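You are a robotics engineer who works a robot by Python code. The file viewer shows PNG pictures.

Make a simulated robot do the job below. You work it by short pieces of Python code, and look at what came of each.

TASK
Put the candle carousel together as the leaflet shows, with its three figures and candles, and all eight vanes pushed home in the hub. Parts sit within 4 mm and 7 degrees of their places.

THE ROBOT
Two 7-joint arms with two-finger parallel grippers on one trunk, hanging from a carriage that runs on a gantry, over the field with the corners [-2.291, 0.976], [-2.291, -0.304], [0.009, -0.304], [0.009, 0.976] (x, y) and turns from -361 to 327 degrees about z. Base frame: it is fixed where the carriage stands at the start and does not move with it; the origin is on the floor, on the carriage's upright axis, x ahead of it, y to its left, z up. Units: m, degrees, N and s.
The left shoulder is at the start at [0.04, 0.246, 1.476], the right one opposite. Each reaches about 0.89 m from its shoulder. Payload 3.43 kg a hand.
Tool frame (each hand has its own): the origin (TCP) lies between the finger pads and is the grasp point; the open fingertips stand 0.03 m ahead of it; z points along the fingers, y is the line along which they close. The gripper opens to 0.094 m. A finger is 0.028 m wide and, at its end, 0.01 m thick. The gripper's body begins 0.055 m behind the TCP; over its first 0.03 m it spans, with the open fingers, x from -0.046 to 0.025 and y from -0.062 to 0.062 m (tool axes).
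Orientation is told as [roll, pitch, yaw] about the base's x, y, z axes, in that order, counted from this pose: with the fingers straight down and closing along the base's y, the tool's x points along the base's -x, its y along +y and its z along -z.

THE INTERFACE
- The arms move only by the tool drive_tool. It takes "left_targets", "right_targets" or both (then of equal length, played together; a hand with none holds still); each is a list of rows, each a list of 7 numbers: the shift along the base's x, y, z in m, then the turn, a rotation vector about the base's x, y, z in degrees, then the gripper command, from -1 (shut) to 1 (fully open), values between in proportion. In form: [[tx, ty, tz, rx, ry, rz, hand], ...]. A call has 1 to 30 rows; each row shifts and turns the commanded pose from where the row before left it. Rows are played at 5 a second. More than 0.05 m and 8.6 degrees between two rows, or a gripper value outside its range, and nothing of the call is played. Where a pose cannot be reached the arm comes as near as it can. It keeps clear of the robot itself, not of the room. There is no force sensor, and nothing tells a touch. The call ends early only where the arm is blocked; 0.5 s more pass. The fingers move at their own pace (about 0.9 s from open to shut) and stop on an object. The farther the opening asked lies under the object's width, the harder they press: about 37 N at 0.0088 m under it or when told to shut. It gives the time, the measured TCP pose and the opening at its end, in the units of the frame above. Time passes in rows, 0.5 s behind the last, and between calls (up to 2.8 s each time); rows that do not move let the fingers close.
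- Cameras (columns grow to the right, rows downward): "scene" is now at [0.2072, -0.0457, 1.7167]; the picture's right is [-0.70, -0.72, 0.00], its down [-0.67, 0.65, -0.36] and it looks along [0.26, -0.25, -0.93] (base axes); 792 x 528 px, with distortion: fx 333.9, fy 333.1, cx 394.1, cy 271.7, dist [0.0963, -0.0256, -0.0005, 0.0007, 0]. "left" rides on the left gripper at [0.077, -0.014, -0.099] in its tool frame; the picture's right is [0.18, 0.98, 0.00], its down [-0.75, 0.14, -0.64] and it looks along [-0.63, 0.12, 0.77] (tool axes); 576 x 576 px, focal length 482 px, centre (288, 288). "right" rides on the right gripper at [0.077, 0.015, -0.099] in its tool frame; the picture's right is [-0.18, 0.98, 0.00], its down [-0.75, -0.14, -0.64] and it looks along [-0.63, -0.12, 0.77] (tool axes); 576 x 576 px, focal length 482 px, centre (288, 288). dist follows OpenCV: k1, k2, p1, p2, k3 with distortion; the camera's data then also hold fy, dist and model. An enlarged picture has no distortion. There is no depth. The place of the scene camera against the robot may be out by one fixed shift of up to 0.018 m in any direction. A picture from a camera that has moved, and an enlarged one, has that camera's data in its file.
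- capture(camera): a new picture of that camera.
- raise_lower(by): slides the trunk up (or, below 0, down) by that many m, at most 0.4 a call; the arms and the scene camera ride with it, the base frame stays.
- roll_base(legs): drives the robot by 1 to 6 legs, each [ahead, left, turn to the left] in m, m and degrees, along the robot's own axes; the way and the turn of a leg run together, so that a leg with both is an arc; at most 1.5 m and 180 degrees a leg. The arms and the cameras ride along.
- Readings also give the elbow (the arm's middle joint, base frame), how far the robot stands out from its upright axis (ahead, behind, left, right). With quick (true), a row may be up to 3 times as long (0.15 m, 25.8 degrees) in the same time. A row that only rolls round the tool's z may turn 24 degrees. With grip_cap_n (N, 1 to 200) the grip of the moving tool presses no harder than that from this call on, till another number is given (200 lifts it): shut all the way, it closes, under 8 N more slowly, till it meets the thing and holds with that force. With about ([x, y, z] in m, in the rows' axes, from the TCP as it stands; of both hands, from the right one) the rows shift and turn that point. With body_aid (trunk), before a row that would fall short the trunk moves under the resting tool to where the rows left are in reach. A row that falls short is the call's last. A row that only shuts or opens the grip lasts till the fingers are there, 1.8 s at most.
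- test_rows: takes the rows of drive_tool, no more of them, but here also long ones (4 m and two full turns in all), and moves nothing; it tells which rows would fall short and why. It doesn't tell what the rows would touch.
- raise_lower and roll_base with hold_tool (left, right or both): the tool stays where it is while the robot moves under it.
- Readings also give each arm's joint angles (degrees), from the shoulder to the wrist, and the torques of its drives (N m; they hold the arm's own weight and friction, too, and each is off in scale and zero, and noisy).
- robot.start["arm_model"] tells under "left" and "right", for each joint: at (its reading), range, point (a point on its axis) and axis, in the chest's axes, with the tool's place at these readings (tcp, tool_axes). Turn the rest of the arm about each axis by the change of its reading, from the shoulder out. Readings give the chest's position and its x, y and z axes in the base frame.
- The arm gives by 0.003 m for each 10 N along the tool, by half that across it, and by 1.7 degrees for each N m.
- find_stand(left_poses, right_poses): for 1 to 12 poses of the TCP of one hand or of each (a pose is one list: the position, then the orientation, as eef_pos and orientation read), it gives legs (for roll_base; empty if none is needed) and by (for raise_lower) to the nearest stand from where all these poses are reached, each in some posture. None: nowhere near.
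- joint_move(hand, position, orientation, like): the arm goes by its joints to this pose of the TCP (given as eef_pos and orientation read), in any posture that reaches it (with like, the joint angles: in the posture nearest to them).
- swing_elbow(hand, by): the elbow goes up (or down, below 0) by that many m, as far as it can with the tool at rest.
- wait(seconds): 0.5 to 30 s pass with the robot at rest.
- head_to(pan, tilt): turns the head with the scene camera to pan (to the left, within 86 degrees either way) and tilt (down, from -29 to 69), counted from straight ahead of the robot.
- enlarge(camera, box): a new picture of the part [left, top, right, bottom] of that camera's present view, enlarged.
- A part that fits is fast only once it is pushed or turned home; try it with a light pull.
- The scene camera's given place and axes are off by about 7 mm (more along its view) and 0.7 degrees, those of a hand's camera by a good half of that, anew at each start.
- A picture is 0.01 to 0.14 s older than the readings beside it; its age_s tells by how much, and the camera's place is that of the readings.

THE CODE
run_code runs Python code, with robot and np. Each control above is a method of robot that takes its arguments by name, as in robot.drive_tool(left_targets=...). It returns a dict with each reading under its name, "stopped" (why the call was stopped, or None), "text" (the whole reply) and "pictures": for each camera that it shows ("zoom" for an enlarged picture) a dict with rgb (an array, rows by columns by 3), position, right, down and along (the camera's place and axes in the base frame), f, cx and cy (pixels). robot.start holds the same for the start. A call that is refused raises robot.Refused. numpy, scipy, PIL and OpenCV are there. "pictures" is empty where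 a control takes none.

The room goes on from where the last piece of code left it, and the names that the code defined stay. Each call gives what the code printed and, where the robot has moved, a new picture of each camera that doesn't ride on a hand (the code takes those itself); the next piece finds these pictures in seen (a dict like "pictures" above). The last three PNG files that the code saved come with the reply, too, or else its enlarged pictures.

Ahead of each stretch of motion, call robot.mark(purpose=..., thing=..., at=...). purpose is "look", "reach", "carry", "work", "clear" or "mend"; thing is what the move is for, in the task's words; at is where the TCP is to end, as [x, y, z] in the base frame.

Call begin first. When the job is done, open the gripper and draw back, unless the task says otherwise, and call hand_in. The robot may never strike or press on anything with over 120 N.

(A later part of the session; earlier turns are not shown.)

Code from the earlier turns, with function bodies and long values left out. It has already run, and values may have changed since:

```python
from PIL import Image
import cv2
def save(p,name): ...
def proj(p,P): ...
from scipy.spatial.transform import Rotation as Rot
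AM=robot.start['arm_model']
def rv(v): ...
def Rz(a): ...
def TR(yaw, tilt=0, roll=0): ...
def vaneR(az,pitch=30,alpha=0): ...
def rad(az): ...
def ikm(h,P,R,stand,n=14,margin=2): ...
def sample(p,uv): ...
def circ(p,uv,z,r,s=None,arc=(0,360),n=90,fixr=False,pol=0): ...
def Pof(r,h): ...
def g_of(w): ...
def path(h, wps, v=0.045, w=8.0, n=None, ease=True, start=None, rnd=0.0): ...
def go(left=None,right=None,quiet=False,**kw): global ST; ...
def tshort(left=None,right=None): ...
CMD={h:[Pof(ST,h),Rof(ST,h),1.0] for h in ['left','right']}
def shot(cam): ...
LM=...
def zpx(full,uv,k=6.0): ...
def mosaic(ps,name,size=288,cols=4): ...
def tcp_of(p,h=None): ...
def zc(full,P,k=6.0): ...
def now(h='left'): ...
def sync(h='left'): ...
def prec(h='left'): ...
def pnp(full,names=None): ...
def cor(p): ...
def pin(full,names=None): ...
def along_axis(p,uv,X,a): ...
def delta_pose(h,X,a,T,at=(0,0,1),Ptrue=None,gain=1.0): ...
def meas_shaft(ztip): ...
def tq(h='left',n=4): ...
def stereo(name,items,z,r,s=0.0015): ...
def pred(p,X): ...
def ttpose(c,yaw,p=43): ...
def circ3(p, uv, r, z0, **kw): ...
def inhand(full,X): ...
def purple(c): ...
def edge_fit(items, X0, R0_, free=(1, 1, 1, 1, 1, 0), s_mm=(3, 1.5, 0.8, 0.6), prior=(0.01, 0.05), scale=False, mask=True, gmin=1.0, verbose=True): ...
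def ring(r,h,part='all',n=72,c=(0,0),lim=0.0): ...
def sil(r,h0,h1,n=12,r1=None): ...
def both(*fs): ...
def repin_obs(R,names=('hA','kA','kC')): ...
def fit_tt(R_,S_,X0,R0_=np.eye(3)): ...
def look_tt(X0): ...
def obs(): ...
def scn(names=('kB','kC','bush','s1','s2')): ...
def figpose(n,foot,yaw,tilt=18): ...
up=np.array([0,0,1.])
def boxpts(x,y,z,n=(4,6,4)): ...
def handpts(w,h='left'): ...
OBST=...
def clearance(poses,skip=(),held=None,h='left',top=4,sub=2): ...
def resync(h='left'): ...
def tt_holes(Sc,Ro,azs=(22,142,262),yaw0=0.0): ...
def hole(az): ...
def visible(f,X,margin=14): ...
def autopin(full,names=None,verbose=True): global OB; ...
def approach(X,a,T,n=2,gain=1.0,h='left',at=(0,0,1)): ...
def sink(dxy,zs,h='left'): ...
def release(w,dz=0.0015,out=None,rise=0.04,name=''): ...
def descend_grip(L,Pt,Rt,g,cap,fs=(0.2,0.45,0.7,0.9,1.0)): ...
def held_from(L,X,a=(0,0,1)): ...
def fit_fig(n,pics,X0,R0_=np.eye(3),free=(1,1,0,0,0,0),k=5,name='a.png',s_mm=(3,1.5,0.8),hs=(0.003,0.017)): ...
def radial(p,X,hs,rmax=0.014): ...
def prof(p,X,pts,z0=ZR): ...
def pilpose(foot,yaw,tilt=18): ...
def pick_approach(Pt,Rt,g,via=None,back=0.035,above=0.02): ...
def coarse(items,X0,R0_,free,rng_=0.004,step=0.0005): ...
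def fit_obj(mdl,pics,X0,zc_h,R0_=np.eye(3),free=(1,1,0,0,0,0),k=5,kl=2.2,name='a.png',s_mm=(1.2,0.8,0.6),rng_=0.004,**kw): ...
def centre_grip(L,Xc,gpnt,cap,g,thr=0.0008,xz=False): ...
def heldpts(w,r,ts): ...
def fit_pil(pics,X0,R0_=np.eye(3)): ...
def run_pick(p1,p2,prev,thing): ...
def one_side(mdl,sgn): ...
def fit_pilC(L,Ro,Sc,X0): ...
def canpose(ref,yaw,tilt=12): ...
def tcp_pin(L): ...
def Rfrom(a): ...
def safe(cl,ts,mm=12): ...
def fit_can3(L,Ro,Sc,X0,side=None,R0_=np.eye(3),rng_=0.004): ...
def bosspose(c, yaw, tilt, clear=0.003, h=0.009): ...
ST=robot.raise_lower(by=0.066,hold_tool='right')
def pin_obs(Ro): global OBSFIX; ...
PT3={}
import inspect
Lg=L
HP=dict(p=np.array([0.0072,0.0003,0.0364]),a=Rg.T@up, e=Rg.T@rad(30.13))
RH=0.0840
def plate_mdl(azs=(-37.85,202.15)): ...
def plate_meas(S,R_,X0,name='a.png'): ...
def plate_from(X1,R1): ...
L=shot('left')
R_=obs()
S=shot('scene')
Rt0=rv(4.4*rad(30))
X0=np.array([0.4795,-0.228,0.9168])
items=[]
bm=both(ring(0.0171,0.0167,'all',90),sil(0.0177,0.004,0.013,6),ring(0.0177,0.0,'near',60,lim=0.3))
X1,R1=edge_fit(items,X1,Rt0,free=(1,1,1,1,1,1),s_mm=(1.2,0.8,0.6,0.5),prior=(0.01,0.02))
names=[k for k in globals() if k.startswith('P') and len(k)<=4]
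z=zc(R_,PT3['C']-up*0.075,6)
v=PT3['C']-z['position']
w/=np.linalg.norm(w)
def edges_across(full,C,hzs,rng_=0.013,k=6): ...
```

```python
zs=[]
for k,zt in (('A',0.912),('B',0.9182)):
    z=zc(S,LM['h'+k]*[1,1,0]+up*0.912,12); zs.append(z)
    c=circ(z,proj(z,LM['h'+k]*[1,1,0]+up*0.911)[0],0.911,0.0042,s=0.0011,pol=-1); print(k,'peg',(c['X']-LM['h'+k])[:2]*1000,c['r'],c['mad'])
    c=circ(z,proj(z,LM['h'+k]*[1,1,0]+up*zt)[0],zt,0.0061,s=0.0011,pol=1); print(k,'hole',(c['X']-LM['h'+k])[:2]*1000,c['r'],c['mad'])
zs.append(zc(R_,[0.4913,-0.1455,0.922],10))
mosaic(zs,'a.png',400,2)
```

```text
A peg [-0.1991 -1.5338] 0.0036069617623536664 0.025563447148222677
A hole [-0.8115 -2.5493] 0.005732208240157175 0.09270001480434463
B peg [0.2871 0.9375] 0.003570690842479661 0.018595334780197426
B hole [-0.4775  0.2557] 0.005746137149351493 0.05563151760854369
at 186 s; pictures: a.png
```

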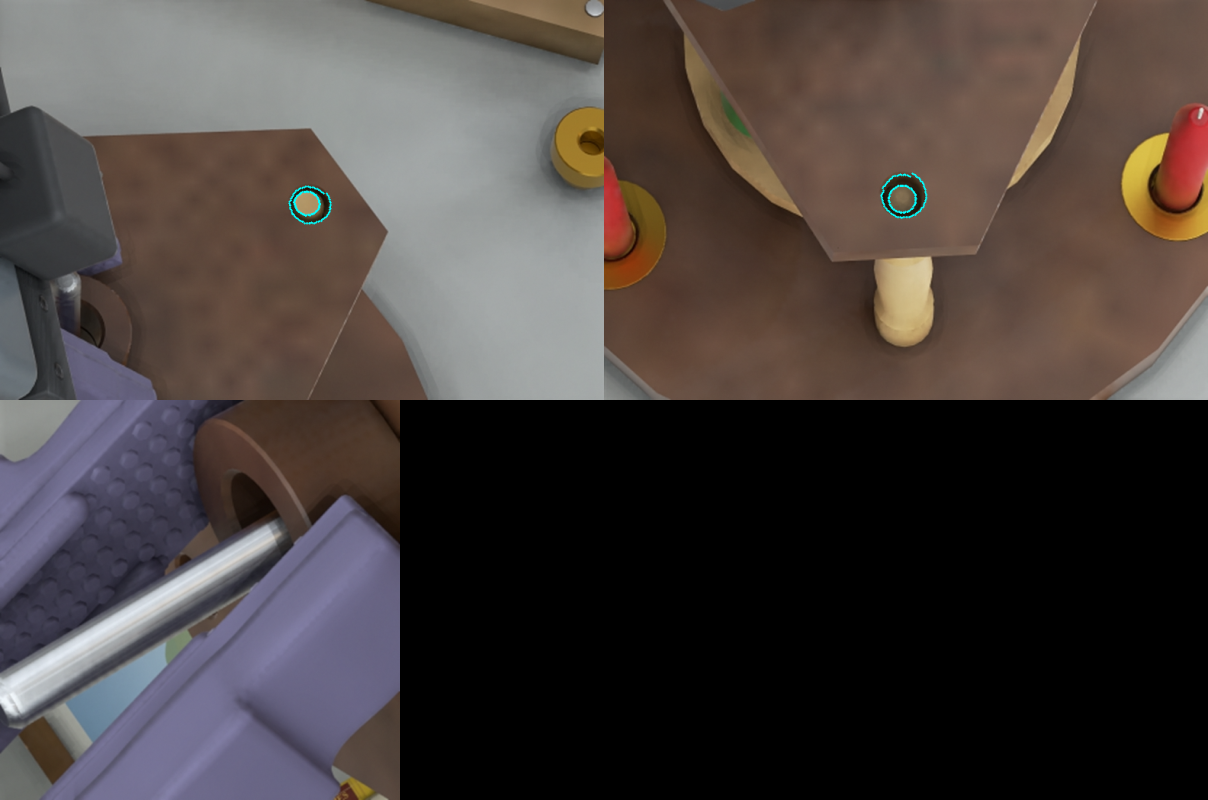

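```python
P_,R__=tcp_of(L)
cf=cor(L); print(cor(S)['position'])
# predicted (no slip) pose vs fit in left camera
Rp=np.stack([R__@HP['e'],np.cross(R__@HP['a'],R__@HP['e']),R__@HP['a']],1)@Rz(37.85); Xp=P_+R__@HP['p']
Rt0=Rot.from_rotvec(np.radians(4.2)*R__[:,1]).as_matrix()@Rp
piv=Xp+up*0.009; X0=piv+Rt0@Rp.T@(Xp-piv)
zA=zc(L,X0+Rt0@(RH*rad(-37.85)),6); zB=cor(zpx(L,(0,110),6)); zb=zc(L,X0+up*0.01,3)
mA=ring(0.0063,0,'all',48,c=tuple(RH*rad(-37.85)[:2])); mB=ring(0.0063,0,'all',72,c=tuple(RH*rad(202.15)[:2]))
for z,m in ((zA,mA),(zB,mB),(zb,bm)):
    Pb_,_=m(X0,Rt0,z); z['_ov']=[proj(z,X0+Pb_@Rt0.T)]
# same for the picture at the pick
Pg_,Rg_=tcp_of(Lg); Rp0=np.stack([Rg_@HP['e'],np.cross(Rg_@HP['a'],Rg_@HP['e']),Rg_@HP['a']],1)@Rz(37.85); Xp0=Pg_+Rg_@HP['p']
cg=cor(Lg); print('pick pred A,B px',proj(cg,np.array([Xp0+Rp0@(RH*rad(a)) for a in (-37.85,202.15)])))
print('now pred',proj(cf,np.array([X0+Rt0@(RH*rad(a)) for a in (-37.85,202.15)])))
def crop(p,c,r=24,k=9):
    im=np.pad(p['rgb'],((r,r),(r,r),(0,0)))[c[1]:c[1]+2*r,c[0]:c[0]+2*r]; return cv2.resize(im,None,fx=k,fy=k,interpolation=cv2.INTER_CUBIC)
Image.fromarray(np.vstack([np.hstack([crop(p,(325,305)),crop(p,(10,110)),crop(p,(560,195))]) for p in (Lg,L)])).save('b.png')
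mosaic([zA,zB,zb],'a.png',440,3)
```

```text
[ 0.2106 -0.3184  1.72  ]
pick pred A,B px [[336.9467 308.7154]
 [-11.4669 114.1598]]
now pred [[337.8965 296.463 ]
 [-13.6083 114.9622]]
at 186 s; pictures: b.png, a.png
```

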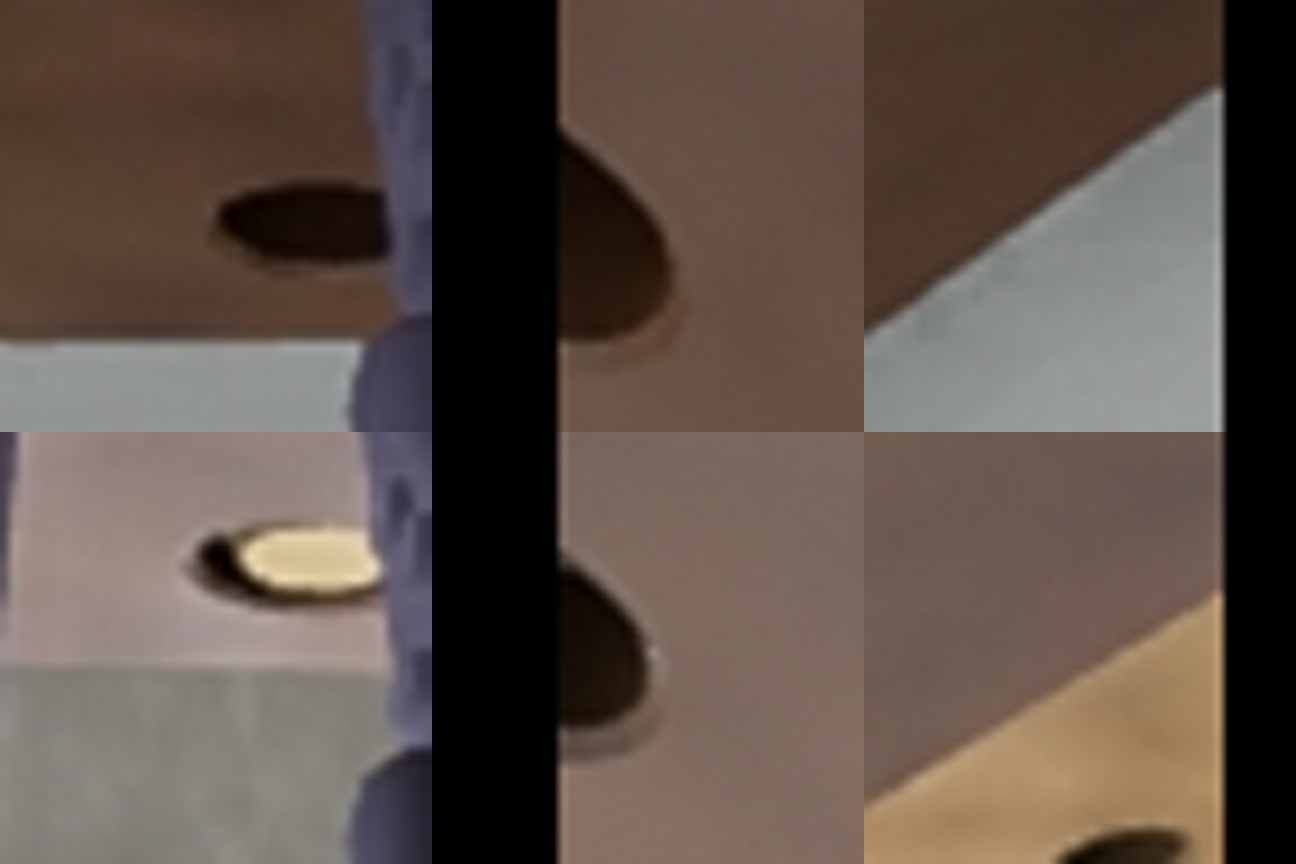

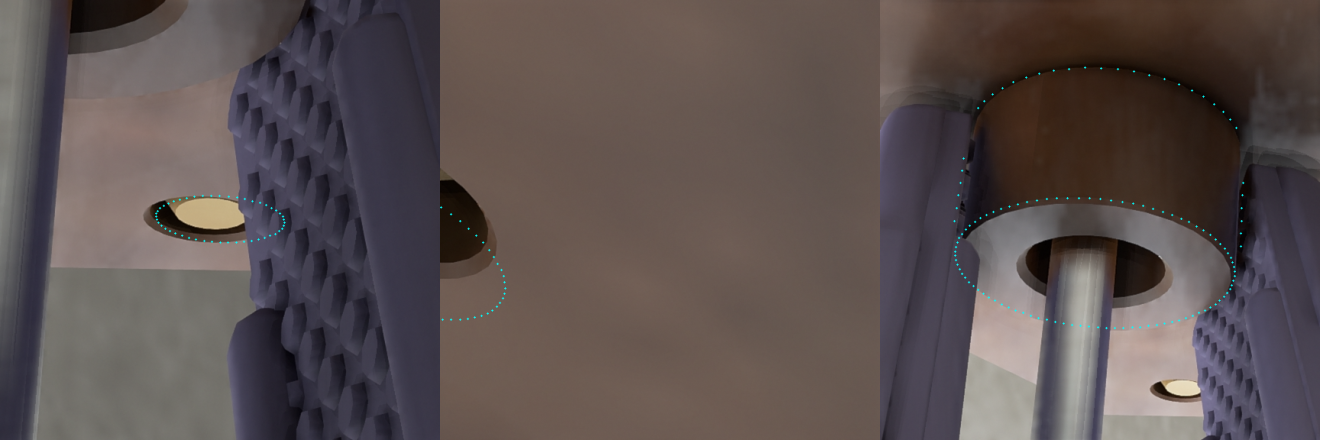

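```python
AZP=dict(A=-37.85,B=202.15,C=82.15); HN={k:LM['h'+k]*[1,1,0] for k in 'ABC'}
def pose3(pts):
    M=np.array([RH*rad(AZP[k]) for k in 'ABC']); Q=np.array(pts); c=Q.mean(0)
    return c,Rot.align_vectors(Q-c,M)[0].as_matrix()
def third(hA,hB,zC):
    d=hA-hB; m=(hA+hB)/2; e=d/np.linalg.norm(d); n1=np.cross(up,e); n1/=np.linalg.norm(n1); n2=np.cross(e,n1)
    s=(zC-m[2])/(1.5*RH)/n2[2]; return m+1.5*RH*(n1*np.sqrt(1-s*s)+n2*s)
hA=HN['A']+[-0.0008,-0.0025,0.912]; hB=HN['B']+[-0.0005,0.00026,0.9182]; hC=third(hA,hB,0.9218)
Xn,Rpl=pose3([hA,hB,hC]); print(Xn,np.degrees(Rot.from_matrix(Rpl).as_rotvec()),(hC-Rpl[:,2]*0.0103-HN['C'])*1000)
tv=Rot.from_matrix(Rpl).as_rotvec()*[1,1,0]; Rtg=Rot.from_rotvec(tv*0.62).as_matrix()@Rz(0.05)
Xtg=HN['C']+up*0.9132-Rtg@(RH*rad(AZP['C'])-up*0.0103)
for k in 'ABC': print(k,np.round((Xtg+Rtg@(RH*rad(AZP[k])-up*0.0103)-HN[k])*1000,2))
def move_held(Xn,Rpl,Xtg,Rtg,h='left'):
    dR=Rtg@Rpl.T; P=(Pof(ST,h)+now(h)[0])/2
    return CMD[h][0]+(Xtg+dR@(P-Xn)-P),dR@CMD[h][1]
Pn,Rn=move_held(Xn,Rpl,Xtg,Rtg); print((Pn-CMD['left'][0])*1000)
robot.mark(purpose='mend',thing='top plate',at=[float(x) for x in Pn])
go(path('left',[(Pn,Rn,-1)],n=3,ease=False)); tq(n=2)
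def plate_meas2(zA,zB,name='a.png'):
    global L,R_,S
    L=shot('left'); R_=obs(); S=shot('scene'); autopin(S); zs=[]; out=[]
    for k,zt in (('A',zA),('B',zB)):
        m=ring(0.0060,0,'all',48); it=[(zc(S,HN[k]+up*zt,10),m),(zc(R_,HN[k]+up*zt,8),m)]
        X=coarse(it,HN[k]+up*zt,Rtg,(1,1,1,0,0,0),0.003)
        X,_=edge_fit(it,X,Rtg,free=(1,1,1,0,0,0),s_mm=(1.2,0.8,0.6),verbose=False); print(k,'hole',np.round((X-HN[k])*1000,2)); out.append(X); zs+=[i[0] for i in it]
    mosaic(zs,name,400,2); return out
hA,hB=plate_meas2(*[(Xtg+Rtg@(RH*rad(AZP[k])))[2] for k in 'AB']); save(L,'c.png')
```

```text
[ 0.4803 -0.23    0.9173] [ 3.3741  1.9738 -1.1194] [  1.5372  -0.7647 911.524 ]
A [  0.25  -0.22 907.11]
B [ -0.1   -0.26 910.91]
C [  0.    0.  913.2]
[-0.5069  1.381   3.202 ]
left pos [ 0.4773 -0.2253  0.9563] ori [0.5, -26.3, -59.0] open 0.0331 err mm [ 0.9 -0.6 -0.5] rot err [ 0.05  0.16 -0.12] q [-17.4, 34.0, -2.1, 109.3, -49.4, -44.2, 43.3] elbow [0.218, 0.1053, 1.1989] chest z 1.4746 t 186.6
[0.4773, -0.2258, 0.9526] [4.22, 9.06, 6.63, 8.21, 0.7, 0.46, -0.1]
[0.4773, -0.2253, 0.9563] [4.61, 9.71, 6.75, 8.26, 0.6, 0.4, -0.06]
scene pin ['kB', 'kC', 'bush', 's1', 's2', 's3', 's4'] [-0.04  0.63 -0.16] [-0.036  0.009 -0.012] res 0.32
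A hole [ -0.15  -0.38 919.88]
B hole [  0.27  -1.   922.17]
at 187 s; pictures: scene, a.png, c.png
```

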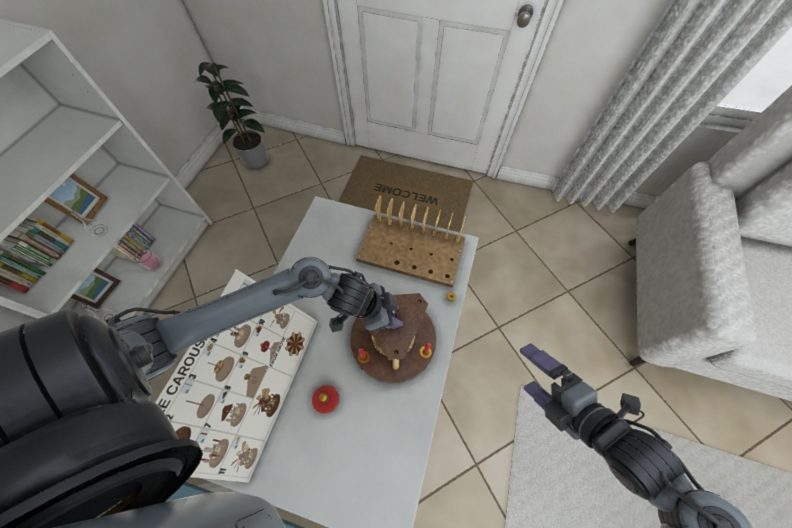

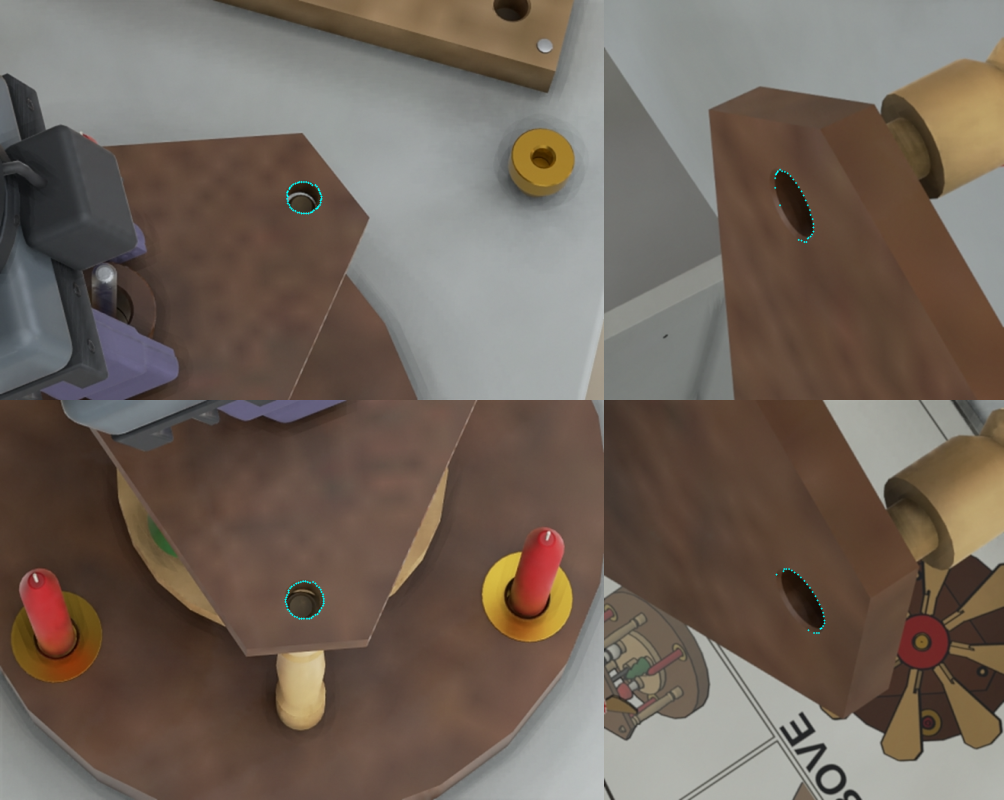

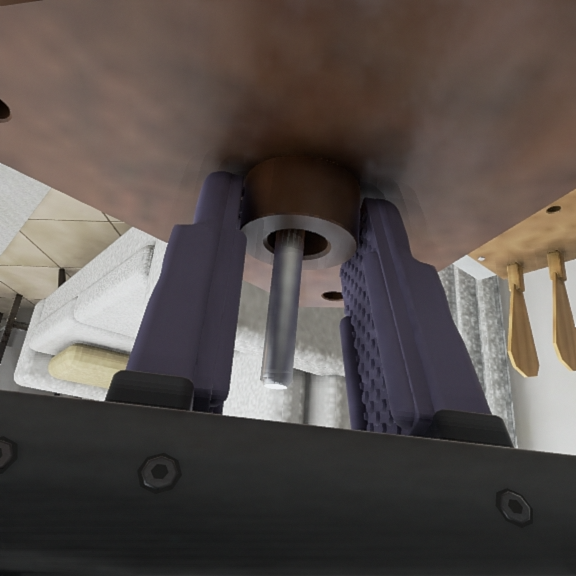

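```python
robot.mark(purpose='carry',thing='top plate',at=[float(x) for x in CMD['left'][0]-up*0.016])
Lb=L
go(sink((0.0003,0.0003),(0.0015,0.0035,0.0055,0.007))); tq(n=2)
hA,hB=plate_meas2(0.913,0.915); save(L,'c.png')
Image.fromarray(np.vstack([np.hstack([crop(p,(325,300)),crop(p,(10,110)),crop(p,(560,195))]) for p in (Lb,L)])).save('b.png')
```

```text
left pos [ 0.4762 -0.2241  0.9509] ori [0.7, -26.1, -59.0] open 0.0331 err mm [-0.5  0.3  1.1] rot err [ 0.32  0.11 -0.03] q [-17.4, 33.8, -2.6, 108.2, -48.0, -43.8, 41.8] elbow [0.2175, 0.1037, 1.1979] chest z 1.4746 t 187.7
[0.4773, -0.2253, 0.9563] [4.61, 9.71, 6.75, 8.26, 0.6, 0.4, -0.06]
[0.4762, -0.2241, 0.9509] [3.99, 9.88, 6.99, 8.6, 0.78, 0.51, -0.11]
scene pin ['kB', 'kC', 'bush', 's1', 's2', 's3', 's4'] [-0.09  0.62 -0.15] [-0.042 -0.005 -0.003] res 0.43
A hole [  0.77   0.14 912.36]
B hole [  0.54  -0.68 915.68]
at 188 s; pictures: scene, a.png, c.png, b.png
```

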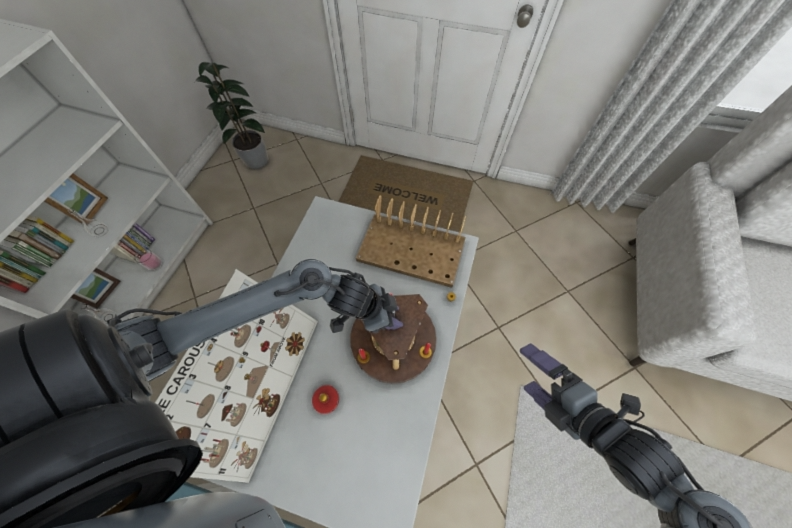

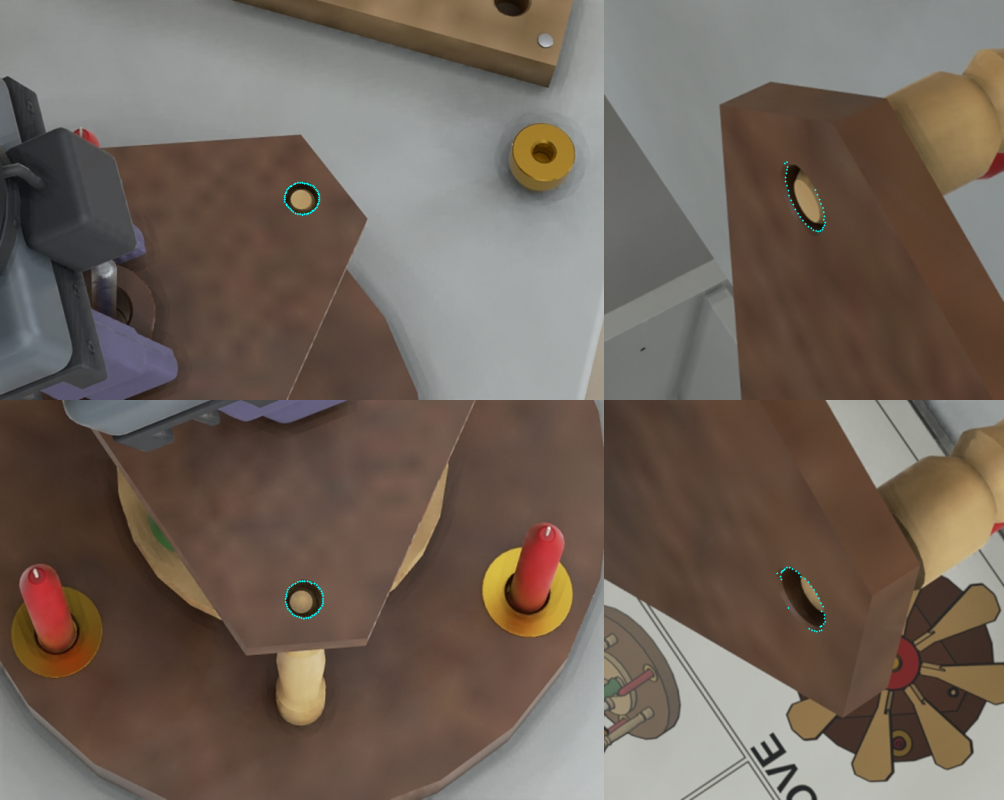

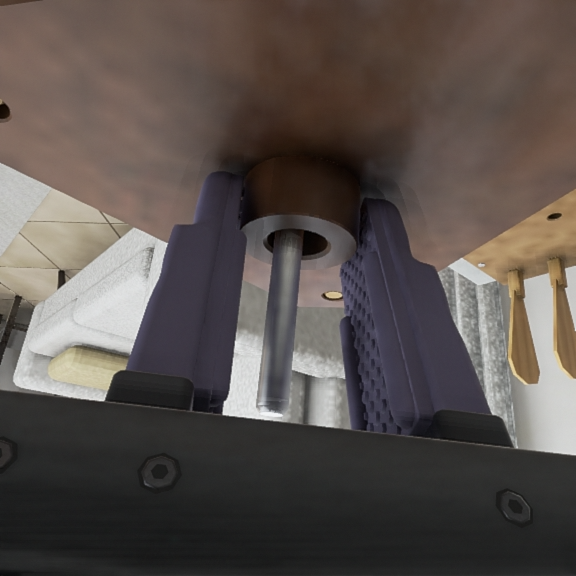

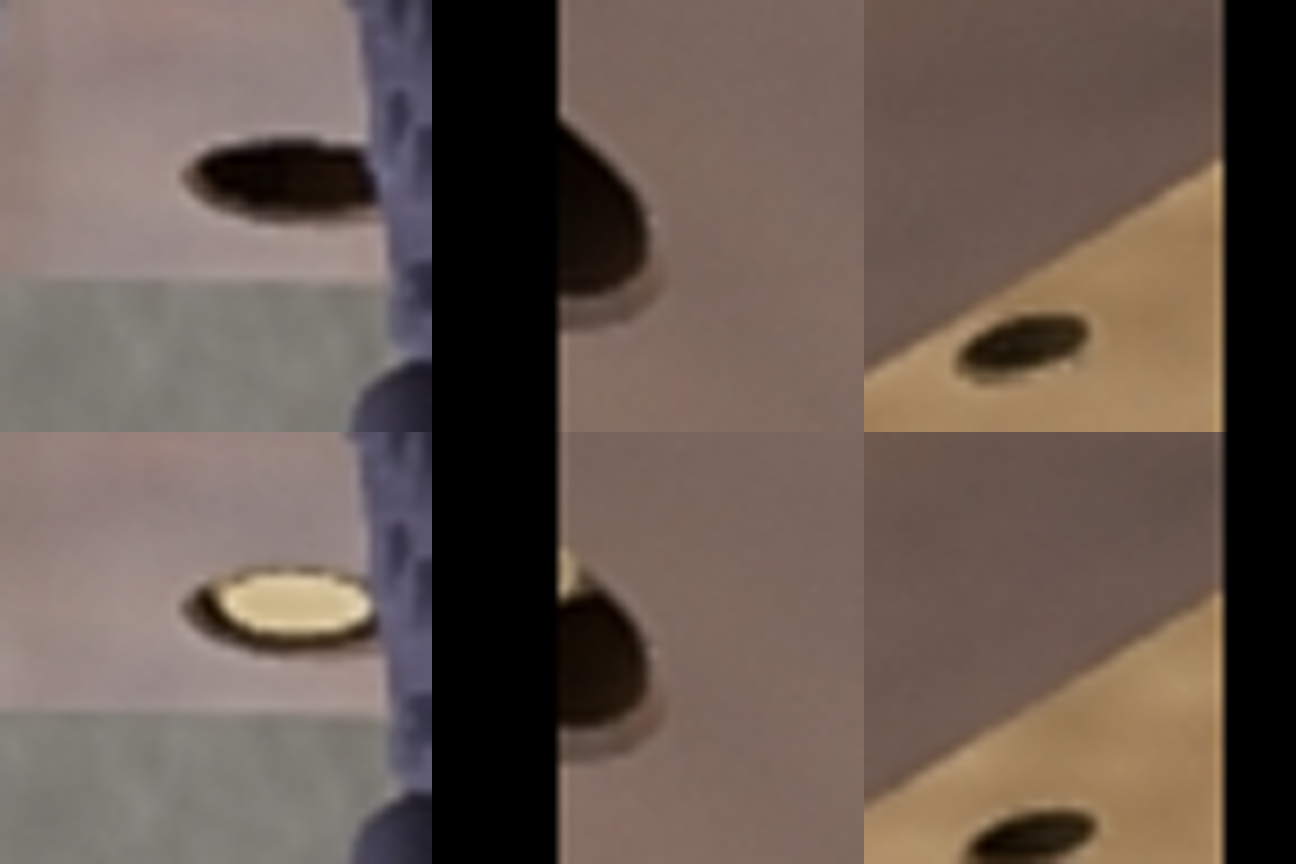

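```python
hA=HN['A']+[0.0006,0.0001,0.9124]; hB=HN['B']+[0.0004,-0.0007,0.9157]; Xn,Rpl=pose3([hA,hB,third(hA,hB,0.9183)])
Xtg=np.mean(list(HN.values()),0)+up*0.9045; Rtg=Rz(0.05)
Pn,Rn=move_held(Xn,Rpl,Xtg,Rtg); print((Pn-CMD['left'][0])*1000)
Lb=L; P0,R0c,_=CMD['left']
rows=[(P0+(Pn-P0)*[a,a,f],Rot.from_rotvec(Rot.from_matrix(Rn@R0c.T).as_rotvec()*a).as_matrix()@R0c,-1) for a,f in ((0.5,0.3),(1,0.6),(1,0.85),(1,1))]
go(rows); tq(n=2)
hA,hB=plate_meas2(0.9055,0.9055); save(zc(R_,[0.478,-0.25,0.91],2.5),'c.png')
Image.fromarray(np.vstack([np.hstack([crop(p,(325,300)),crop(p,(10,110)),crop(p,(560,195))]) for p in (Lb,L)])).save('b.png')
```

```text
[ -0.8593   1.4899 -11.2744]
left pos [ 0.4767 -0.2227  0.9409] ori [0.0, -29.0, -59.1] open 0.0331 err mm [0.9 0.2 2.4] rot err [-0.4   0.18 -0.17] q [-19.3, 33.6, -2.5, 106.8, -43.4, -39.6, 37.3] elbow [0.212, 0.107, 1.1997] chest z 1.4747 t 188.7
[0.4762, -0.2241, 0.9509] [3.99, 9.88, 6.99, 8.6, 0.78, 0.51, -0.11]
[0.4767, -0.2227, 0.9409] [1.84, 9.71, 6.0, 6.33, 0.57, 0.1, -0.21]
scene pin ['kB', 'kC', 'bush', 's1', 's2', 's3', 's4'] [-0.04  0.56 -0.02] [-0.037  0.008 -0.007] res 0.39
A hole [  1.76   0.48 906.59]
B hole [  2.1    1.18 906.61]
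at 189 s; pictures: scene, a.png, c.png, b.png
```

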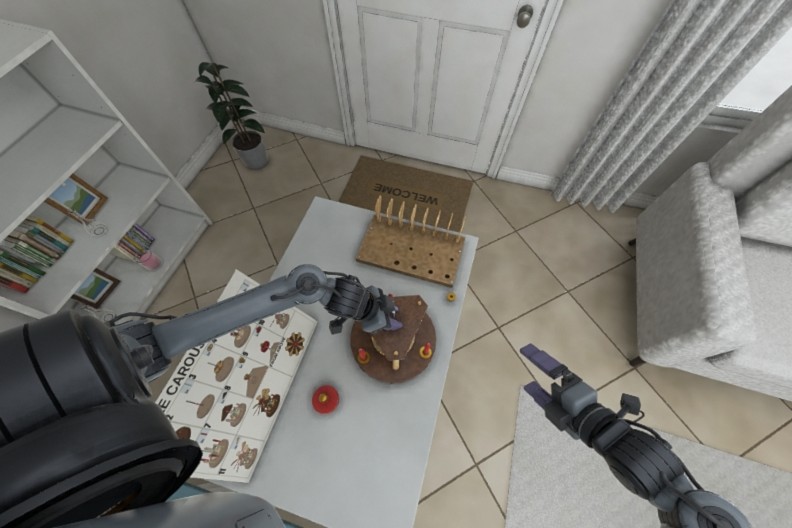

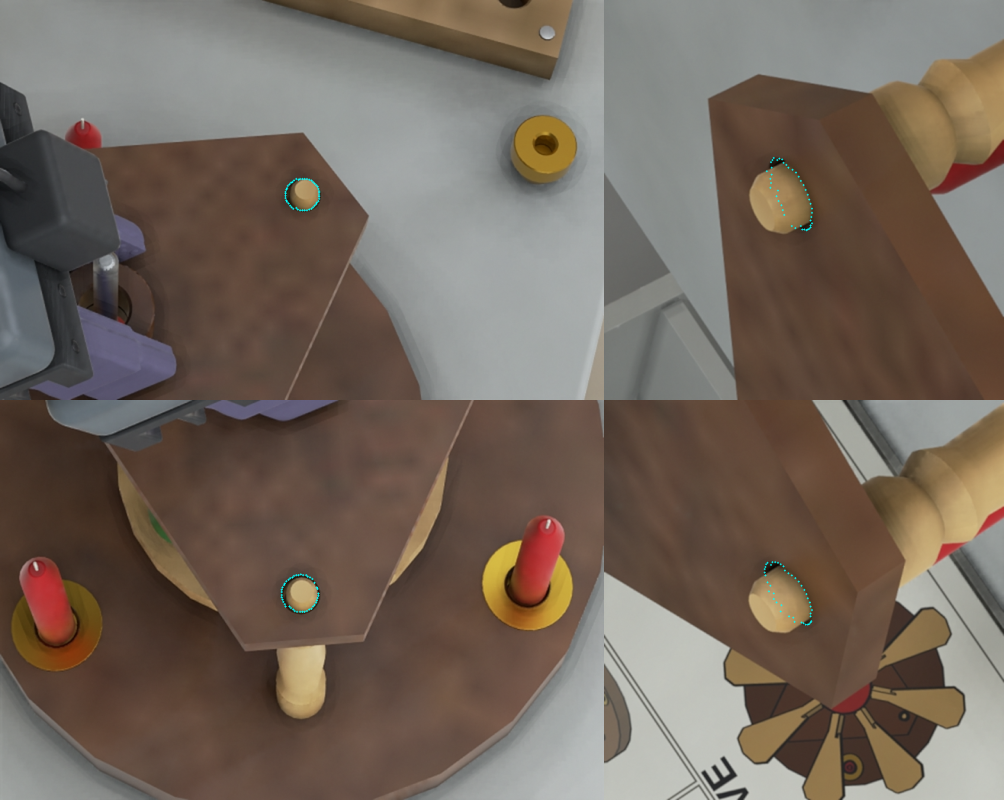

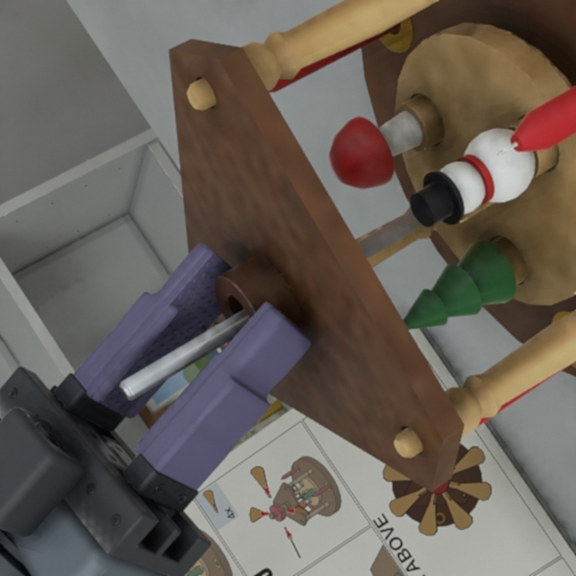

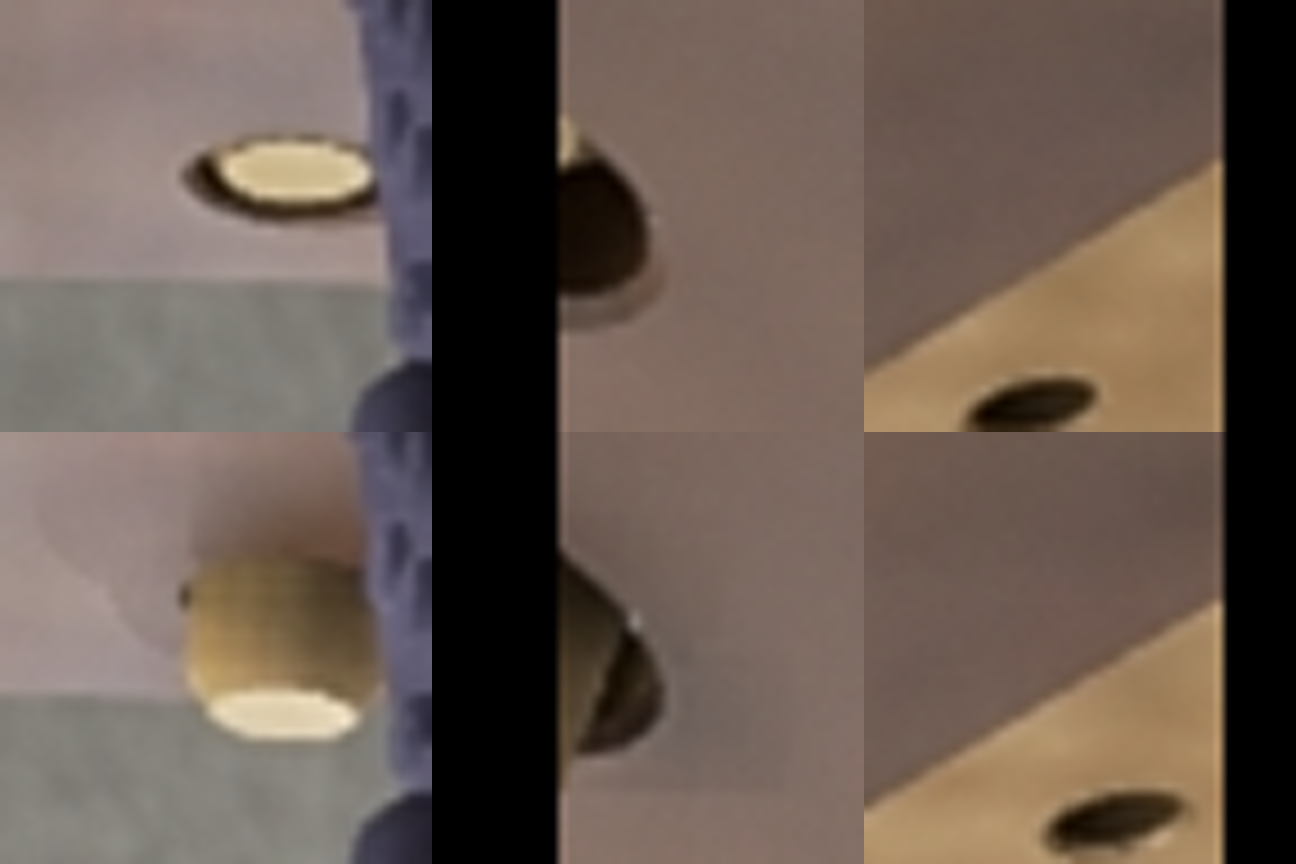

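```python
for k in ('top','topboss'): OBST.pop(k,None)
CEN=np.mean(list(HN.values()),0)
OBST['top_0']=(CEN[0],CEN[1],0.06,0.9066,0.895)
for k in 'ABC':
    for j,(r,rr) in enumerate(((0.05,0.036),(0.082,0.027))): c=CEN+r*rad(AZP[k]); OBST[f'top_{k}{j}']=(c[0],c[1],rr,0.9066,0.895)
OBST['topboss']=(CEN[0],CEN[1],0.0177,0.9235,0.9)
z=zc(S,[0.6578,-0.3624,0.7644],10); c=circ(z,proj(z,[0.6578,-0.3624,0.7644])[0],0.7644,0.0125,s=0.001); print(c)
BU=np.array([0.6578,-0.3624,0.752]); gb=g_of(0.05)
P0,R0c,_=CMD['left']
for yaw,tilt in ((-90,25),(-75,25),(-75,15),(-60,10),(-100,20),(-80,20)):
    a=bosspose(BU,yaw,tilt)
    p1=[(P0-R0c[:,2]*0.03,R0c,gb),(P0-R0c[:,2]*0.05+up*0.04,R0c,gb)]
    p2=path('left',[(np.array([0.57,-0.25,1.02]),TR((yaw-60)/2,tilt),gb),(a[0]+[0,0.02,0.14],a[1],gb),(a[0]+up*0.035,a[1],gb),(a[0],a[1],gb)],start=p1[-1])
    b=bosspose([CEN[0],CEN[1],1.0],-65,tilt); c=bosspose([CEN[0],CEN[1],0.9235],-65,tilt)
    print(yaw,tilt,len(p2),tshort(p1+p2+[(a[0]+up*0.2,a[1],-1),(b[0],b[1],-1),(c[0],c[1],-1)])[:200]); print('   ',clearance(p1+p2,skip=('bush','top_0','topboss','table'),top=6))
```

```text
{'uv': array([398.3275, 261.0688]), 'X': array([ 0.6579, -0.3625,  0.7644]), 'r': np.float64(0.012675767170726084), 'mad': np.float64(0.10500222175804583)}
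-90 25 11 left hand would fall short: row 11, 12, 13 (row 11: the arm is stretched; short by 0.008 m and 0.0 degrees; another posture of the arm reaches the last pose)
    rack 7 (finger, row 12); shaft 11 (finger, row 3); top_B0 12 (finger, row 0); top_C0 12 (finger, row 0); top_A0 22 (finger, row 0); top_B1 22 (finger, row 0)
-75 25 11 left hand would fall short: row 12, 13, 15 (row 12: the arm is stretched; short by 0.017 m and 0.0 degrees; another posture of the arm reaches the last pose)
    rack 7 (finger, row 12); shaft 11 (finger, row 3); top_B0 12 (finger, row 0); top_C0 12 (finger, row 0); top_A1 16 (body, row 11); top_A0 22 (finger, row 0)
-75 15 11 left hand would fall short: row 12, 13, 16 (row 12: the arm is stretched; short by 0.027 m and 0.0 degrees; another posture of the arm reaches the last pose)
    rack 7 (finger, row 12); shaft 11 (finger, row 3); top_B0 12 (finger, row 0); top_C0 12 (finger, row 0); top_A1 15 (cam, row 11); top_A0 22 (finger, row 0)
-60 10 11 left hand would fall short: row 12, 13 (row 12: the arm is stretched; short by 0.031 m and 0.0 degrees; another posture of the arm reaches the last pose)
    top_A1 -10 (cam, row 11); rack 3 (finger, row 12); pA 6 (cam, row 11); top_A0 9 (cam, row 11); shaft 11 (finger, row 3); top_B0 12 (finger, row 0)
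-100 20 11 left hand would fall short: row 11, 12, 13, 14, 16 (row 11: the arm is stretched; short by 0.018 m and 0.0 degrees; another posture of the arm reaches the last pose)
    rack 6 (finger, row 12); shaft 11 (finger, row 3); top_B0 12 (finger, row 0); top_C0 12 (finger, row 0); top_A0 22 (finger, row 0); top_B1 22 (finger, row 0)
-80 20 11 left hand would fall short: row 12, 13, 15, 16 (row 12: the arm is stretched; short by 0.027 m and 0.0 degrees; another posture of the arm reaches the last pose)
    rack 7 (finger, row 12); shaft 11 (finger, row 3); top_B0 12 (finger, row 0); top_C0 12 (finger, row 0); top_A0 22 (finger, row 0); top_B1 22 (finger, row 0)
at 189 s; pictures: scene, 1285_zoom.png
```

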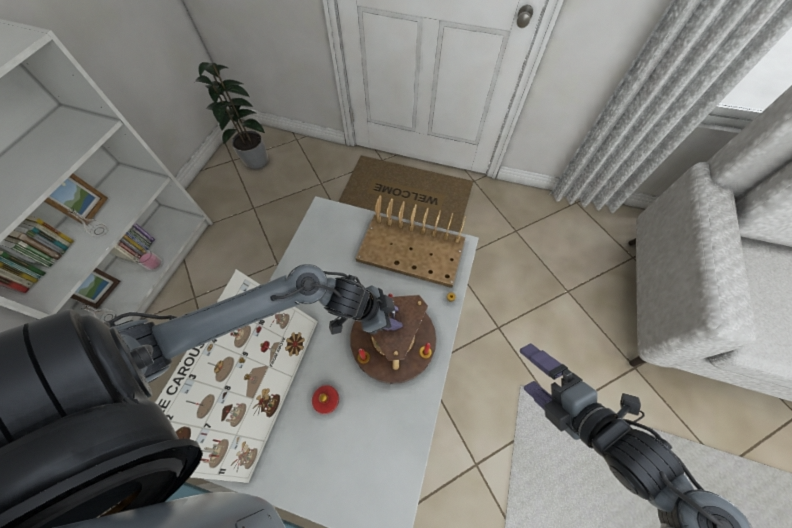

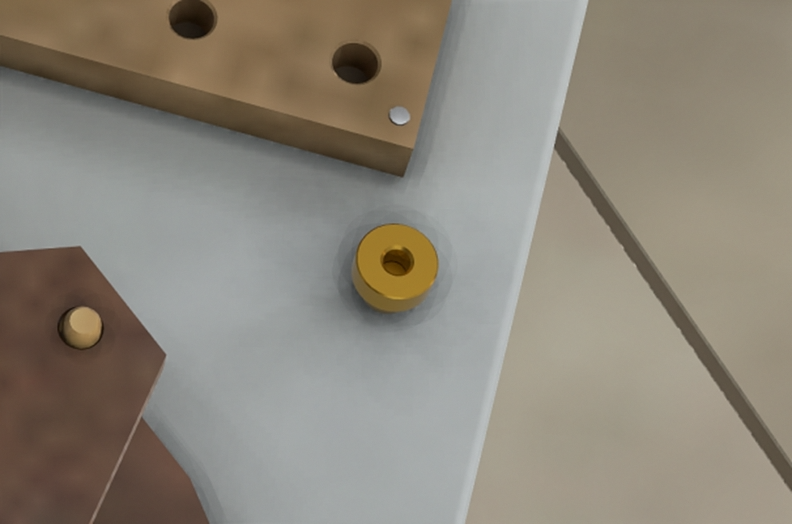

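```python
gb=g_of(0.044); gr=g_of(0.05)
for yaw,tilt in ((-90,30),(-90,35),(-85,35),(-80,35),(-80,40),(-90,40),(-85,30)):
    a=bosspose(BU,yaw,tilt)
    p1=[(P0-R0c[:,2]*0.03,R0c,gr),(P0-R0c[:,2]*0.05+up*0.045,R0c,gr)]
    p2=path('left',[(np.array([0.57,-0.25,1.02]),TR((yaw-60)/2,tilt),gb),(a[0]+[0,0.02,0.14],a[1],gb),(a[0]+up*0.035,a[1],gb),(a[0],a[1],gb)],start=p1[-1])
    b=bosspose([CEN[0],CEN[1],1.0],-65,tilt); c=bosspose([CEN[0],CEN[1],0.9235],-65,tilt)
    print(yaw,tilt,len(p2),tshort(p1+p2+[(a[0]+up*0.2,a[1],-1),(b[0],b[1],-1),(c[0],c[1],-1)])[:200]); print('   ',clearance(p1+p2,skip=('bush','top_0','topboss','table','top_B0','top_C0'),top=6))
```

```text
-90 30 11 left hand would fall short: row 11, 12, 13, 14 (row 11: the arm is stretched; short by 0.009 m and 0.0 degrees; another posture of the arm reaches the last pose)
    rack 10 (finger, row 12); shaft 15 (finger, row 3); top_A0 22 (finger, row 0); top_B1 22 (finger, row 0); top_A1 24 (body, row 11); top_C1 30 (finger, row 0)
-90 35 11 left hand would fall short: row 11, 12, 13, 14 (row 11: the arm is stretched; short by 0.012 m and 0.0 degrees; another posture of the arm reaches the last pose)
    rack 10 (finger, row 12); shaft 15 (finger, row 3); top_A0 22 (finger, row 0); top_B1 22 (finger, row 0); top_A1 24 (body, row 10); top_C1 30 (finger, row 0)
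-85 35 11 left hand would fall short: row 11, 12, 13 (row 11: the arm is stretched; short by 0.005 m and 0.0 degrees; another posture of the arm reaches the last pose)
    rack 10 (finger, row 12); shaft 15 (finger, row 3); top_A1 16 (body, row 10); top_A0 22 (finger, row 0); top_B1 22 (finger, row 0); cA 27 (cam, row 11)
-80 35 11 left hand would fall short: row 12, 13 (row 12: the arm is stretched; short by 0.026 m and 0.0 degrees; another posture of the arm reaches the last pose)
    top_A1 9 (body, row 10); rack 10 (finger, row 12); shaft 15 (finger, row 3); cA 19 (cam, row 11); top_A0 22 (finger, row 0); top_B1 22 (finger, row 0)
-80 40 11 left hand would fall short: row 12, 13 (row 12: the arm is stretched; short by 0.027 m and 0.0 degrees; another posture of the arm reaches the last pose)
    top_A1 8 (body, row 10); rack 10 (finger, row 12); shaft 15 (finger, row 3); cA 16 (cam, row 10); base 17 (cam, row 12); top_A0 22 (finger, row 0)
-90 40 11 left hand would fall short: row 11, 12, 13, 14 (row 11: the arm is stretched; short by 0.019 m and 0.0 degrees; another posture of the arm reaches the last pose)
    rack 10 (finger, row 12); shaft 15 (finger, row 3); top_A0 22 (finger, row 0); top_B1 22 (finger, row 0); top_A1 24 (body, row 10); base 28 (cam, row 12)
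-85 30 11 left hand would fall short: row 12, 13, 15 (row 12: the arm is stretched; short by 0.03 m and 0.0 degrees; another posture of the arm reaches the last pose)
    rack 10 (finger, row 12); shaft 15 (finger, row 3); top_A1 17 (body, row 11); top_A0 22 (finger, row 0); top_B1 22 (finger, row 0); top_C1 30 (finger, row 0)
at 189 s; pictures: scene
```

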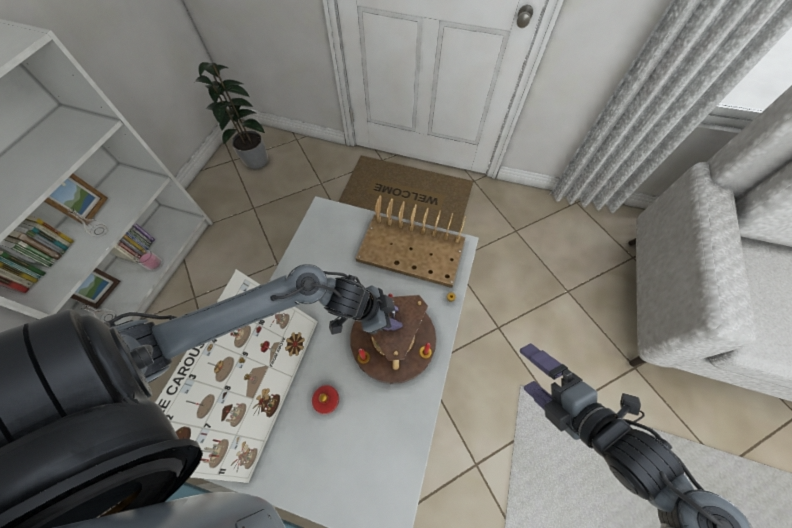

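```python
import time
HZ=0.968
def vpick(i,al): 
    R=TR(0,al); return np.array([0.865,-0.054-0.04*i,0.868])-R[:,2]*0.015,R
def vins(az,al,r=0.135,pitch=30):
    R=vaneR(az,pitch,al); return CEN+rad(az)*r+up*HZ-R[:,2]*0.015,R
def margin(h,q):
    rg=np.array(AM[h]['range']); return min(np.minimum(q-rg[:,0],rg[:,1]-q))
t0=time.time()
for st in [(0.009,-0.28,-45,1.38),(0.009,-0.28,-45,1.30),(0.009,-0.28,-35,1.30),(0.009,-0.28,-55,1.38)]:
    print('stand',st)
    for i in (0,7):
        s,b=ikm('left',*vpick(i,15),st,n=5); print('  pick',i,[(round(m),np.round(q).astype(int).tolist()) for m,q,p in s[:2]] or round(b,3))
    for az in (15,30,45,60,75):
        s,b=ikm('left',*vins(az,15,0.15),st,n=6); print('  ins',az,[(round(m),np.round(q).astype(int).tolist(),np.round(p[3],2).tolist()) for m,q,p in s[:2]] or round(b,3))
    s,b=ikm('right',CEN+up*1.02,TR(0,0),st,n=5); print('  right',[(round(m),np.round(q).astype(int).tolist(),np.round(p[3],2).tolist()) for m,q,p in s[:2]] or round(b,3))
print(time.time()-t0)
```

```text
stand (0.009, -0.28, -45, 1.38)
  pick 0 [(36, [31, 32, 46, 38, 1, -66, -10]), (20, [33, 48, 14, 22, -41, -47, 43])]
  pick 7 0.003
  ins 15 0.024
  ins 30 [(2, [54, 60, -119, 36, -23, 113, 127], [0.51, -0.04, 1.25]), (2, [54, 60, -119, 36, -23, 113, 127], [0.51, -0.04, 1.25])]
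  ins 45 [(7, [0, 68, -51, 50, 42, 101, -165], [0.44, 0.07, 1.23]), (4, [0, 69, -52, 52, 38, 100, -168], [0.44, 0.07, 1.24])]
  ins 60 [(17, [-19, 71, -20, 59, -67, 86, 99], [0.43, 0.1, 1.26]), (6, [-21, 64, -36, 54, 78, 90, -135], [0.4, 0.1, 1.22])]
  ins 75 [(7, [-57, 70, -16, 78, 59, 66, -165], [0.37, 0.15, 1.29]), (2, [-42, 45, 34, 71, -82, 57, 101], [0.3, 0.14, 1.2])]
  right 0.122
stand (0.009, -0.28, -45, 1.3)
  pick 0 [(37, [26, 35, 46, 52, -27, -78, 18]), (24, [54, 67, -65, 38, -60, -4, 102])]
  pick 7 [(29, [51, 31, -4, 31, -41, -65, 65]), (27, [55, 15, 27, 29, 43, -63, -26])]
  ins 15 0.021
  ins 30 [(2, [83, 67, -145, 54, -39, 111, 114], [0.53, -0.02, 1.26]), (2, [19, 72, -61, 53, 43, 113, -154], [0.47, 0.05, 1.18])]
  ins 45 [(17, [58, 84, -106, 65, -54, 98, 110], [0.48, 0.06, 1.26]), (14, [-26, 79, -25, 68, 46, 96, -158], [0.44, 0.11, 1.22])]
  ins 60 [(7, [-54, 80, -15, 73, 77, 76, -140], [0.42, 0.13, 1.24]), (3, [-49, 81, -21, 72, 81, 75, -137], [0.43, 0.12, 1.23])]
  ins 75 [(9, [-57, 43, 49, 91, -70, 59, 121], [0.25, 0.17, 1.16]), (2, [-50, 40, 52, 88, -82, 53, 116], [0.25, 0.16, 1.13])]
  right 0.13
stand (0.009, -0.28, -35, 1.3)
  pick 0 [(39, [40, 27, 31, 44, 4, -76, -9]), (29, [54, 23, 42, 31, 44, -62, -54])]
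  pick 7 0.007
  ins 15 0.03
  ins 30 [(8, [70, 62, -120, 52, 1, 107, 163], [0.48, 0.04, 1.22]), (7, [76, 59, -129, 51, -16, 108, 144], [0.49, 0.02, 1.24])]
  ins 45 [(13, [76, 66, -124, 57, -61, 102, 104], [0.48, 0.06, 1.24]), (13, [27, 69, -70, 57, 61, 102, -136], [0.42, 0.11, 1.17])]
  ins 60 [(15, [38, 82, -103, 73, 69, 74, -144], [0.41, 0.15, 1.24]), (14, [39, 82, -104, 73, 70, 74, -143], [0.41, 0.14, 1.23])]
  ins 75 [(12, [18, 92, -93, 91, 63, 57, -160], [0.38, 0.17, 1.28]), (9, [-39, 49, 37, 89, -75, 52, 123], [0.25, 0.18, 1.12])]
  right 0.086
stand (0.009, -0.28, -55, 1.38)
  pick 0 [(44, [20, 33, 64, 46, 2, -70, -16]), (35, [10, 46, 49, 37, -40, -58, 35])]
  pick 7 [(36, [39, 22, 34, 38, 23, -64, -8]), (25, [49, 21, 48, 27, 42, -51, -33])]
  ins 15 0.013
  ins 30 [(5, [4, 72, -61, 44, 17, 110, 166], [0.5, -0.01, 1.25])]
  ins 45 [(15, [-21, 77, -36, 55, -33, 100, 119], [0.5, 0.02, 1.29]), (2, [23, 75, -93, 46, -57, 113, 89], [0.52, -0.03, 1.27])]
  ins 60 [(15, [-46, 68, -2, 58, -69, 93, 90], [0.45, 0.06, 1.27]), (4, [-21, 74, -40, 52, -80, 108, 71], [0.48, 0.03, 1.26])]
  ins 75 [(6, [-60, 42, 37, 73, -69, 70, 104], [0.32, 0.13, 1.24]), (2, [-55, 41, 39, 68, -82, 66, 94], [0.32, 0.12, 1.22])]
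  right 0.145
1.399686336517334
at 189 s; pictures: none, as the robot has not moved
```

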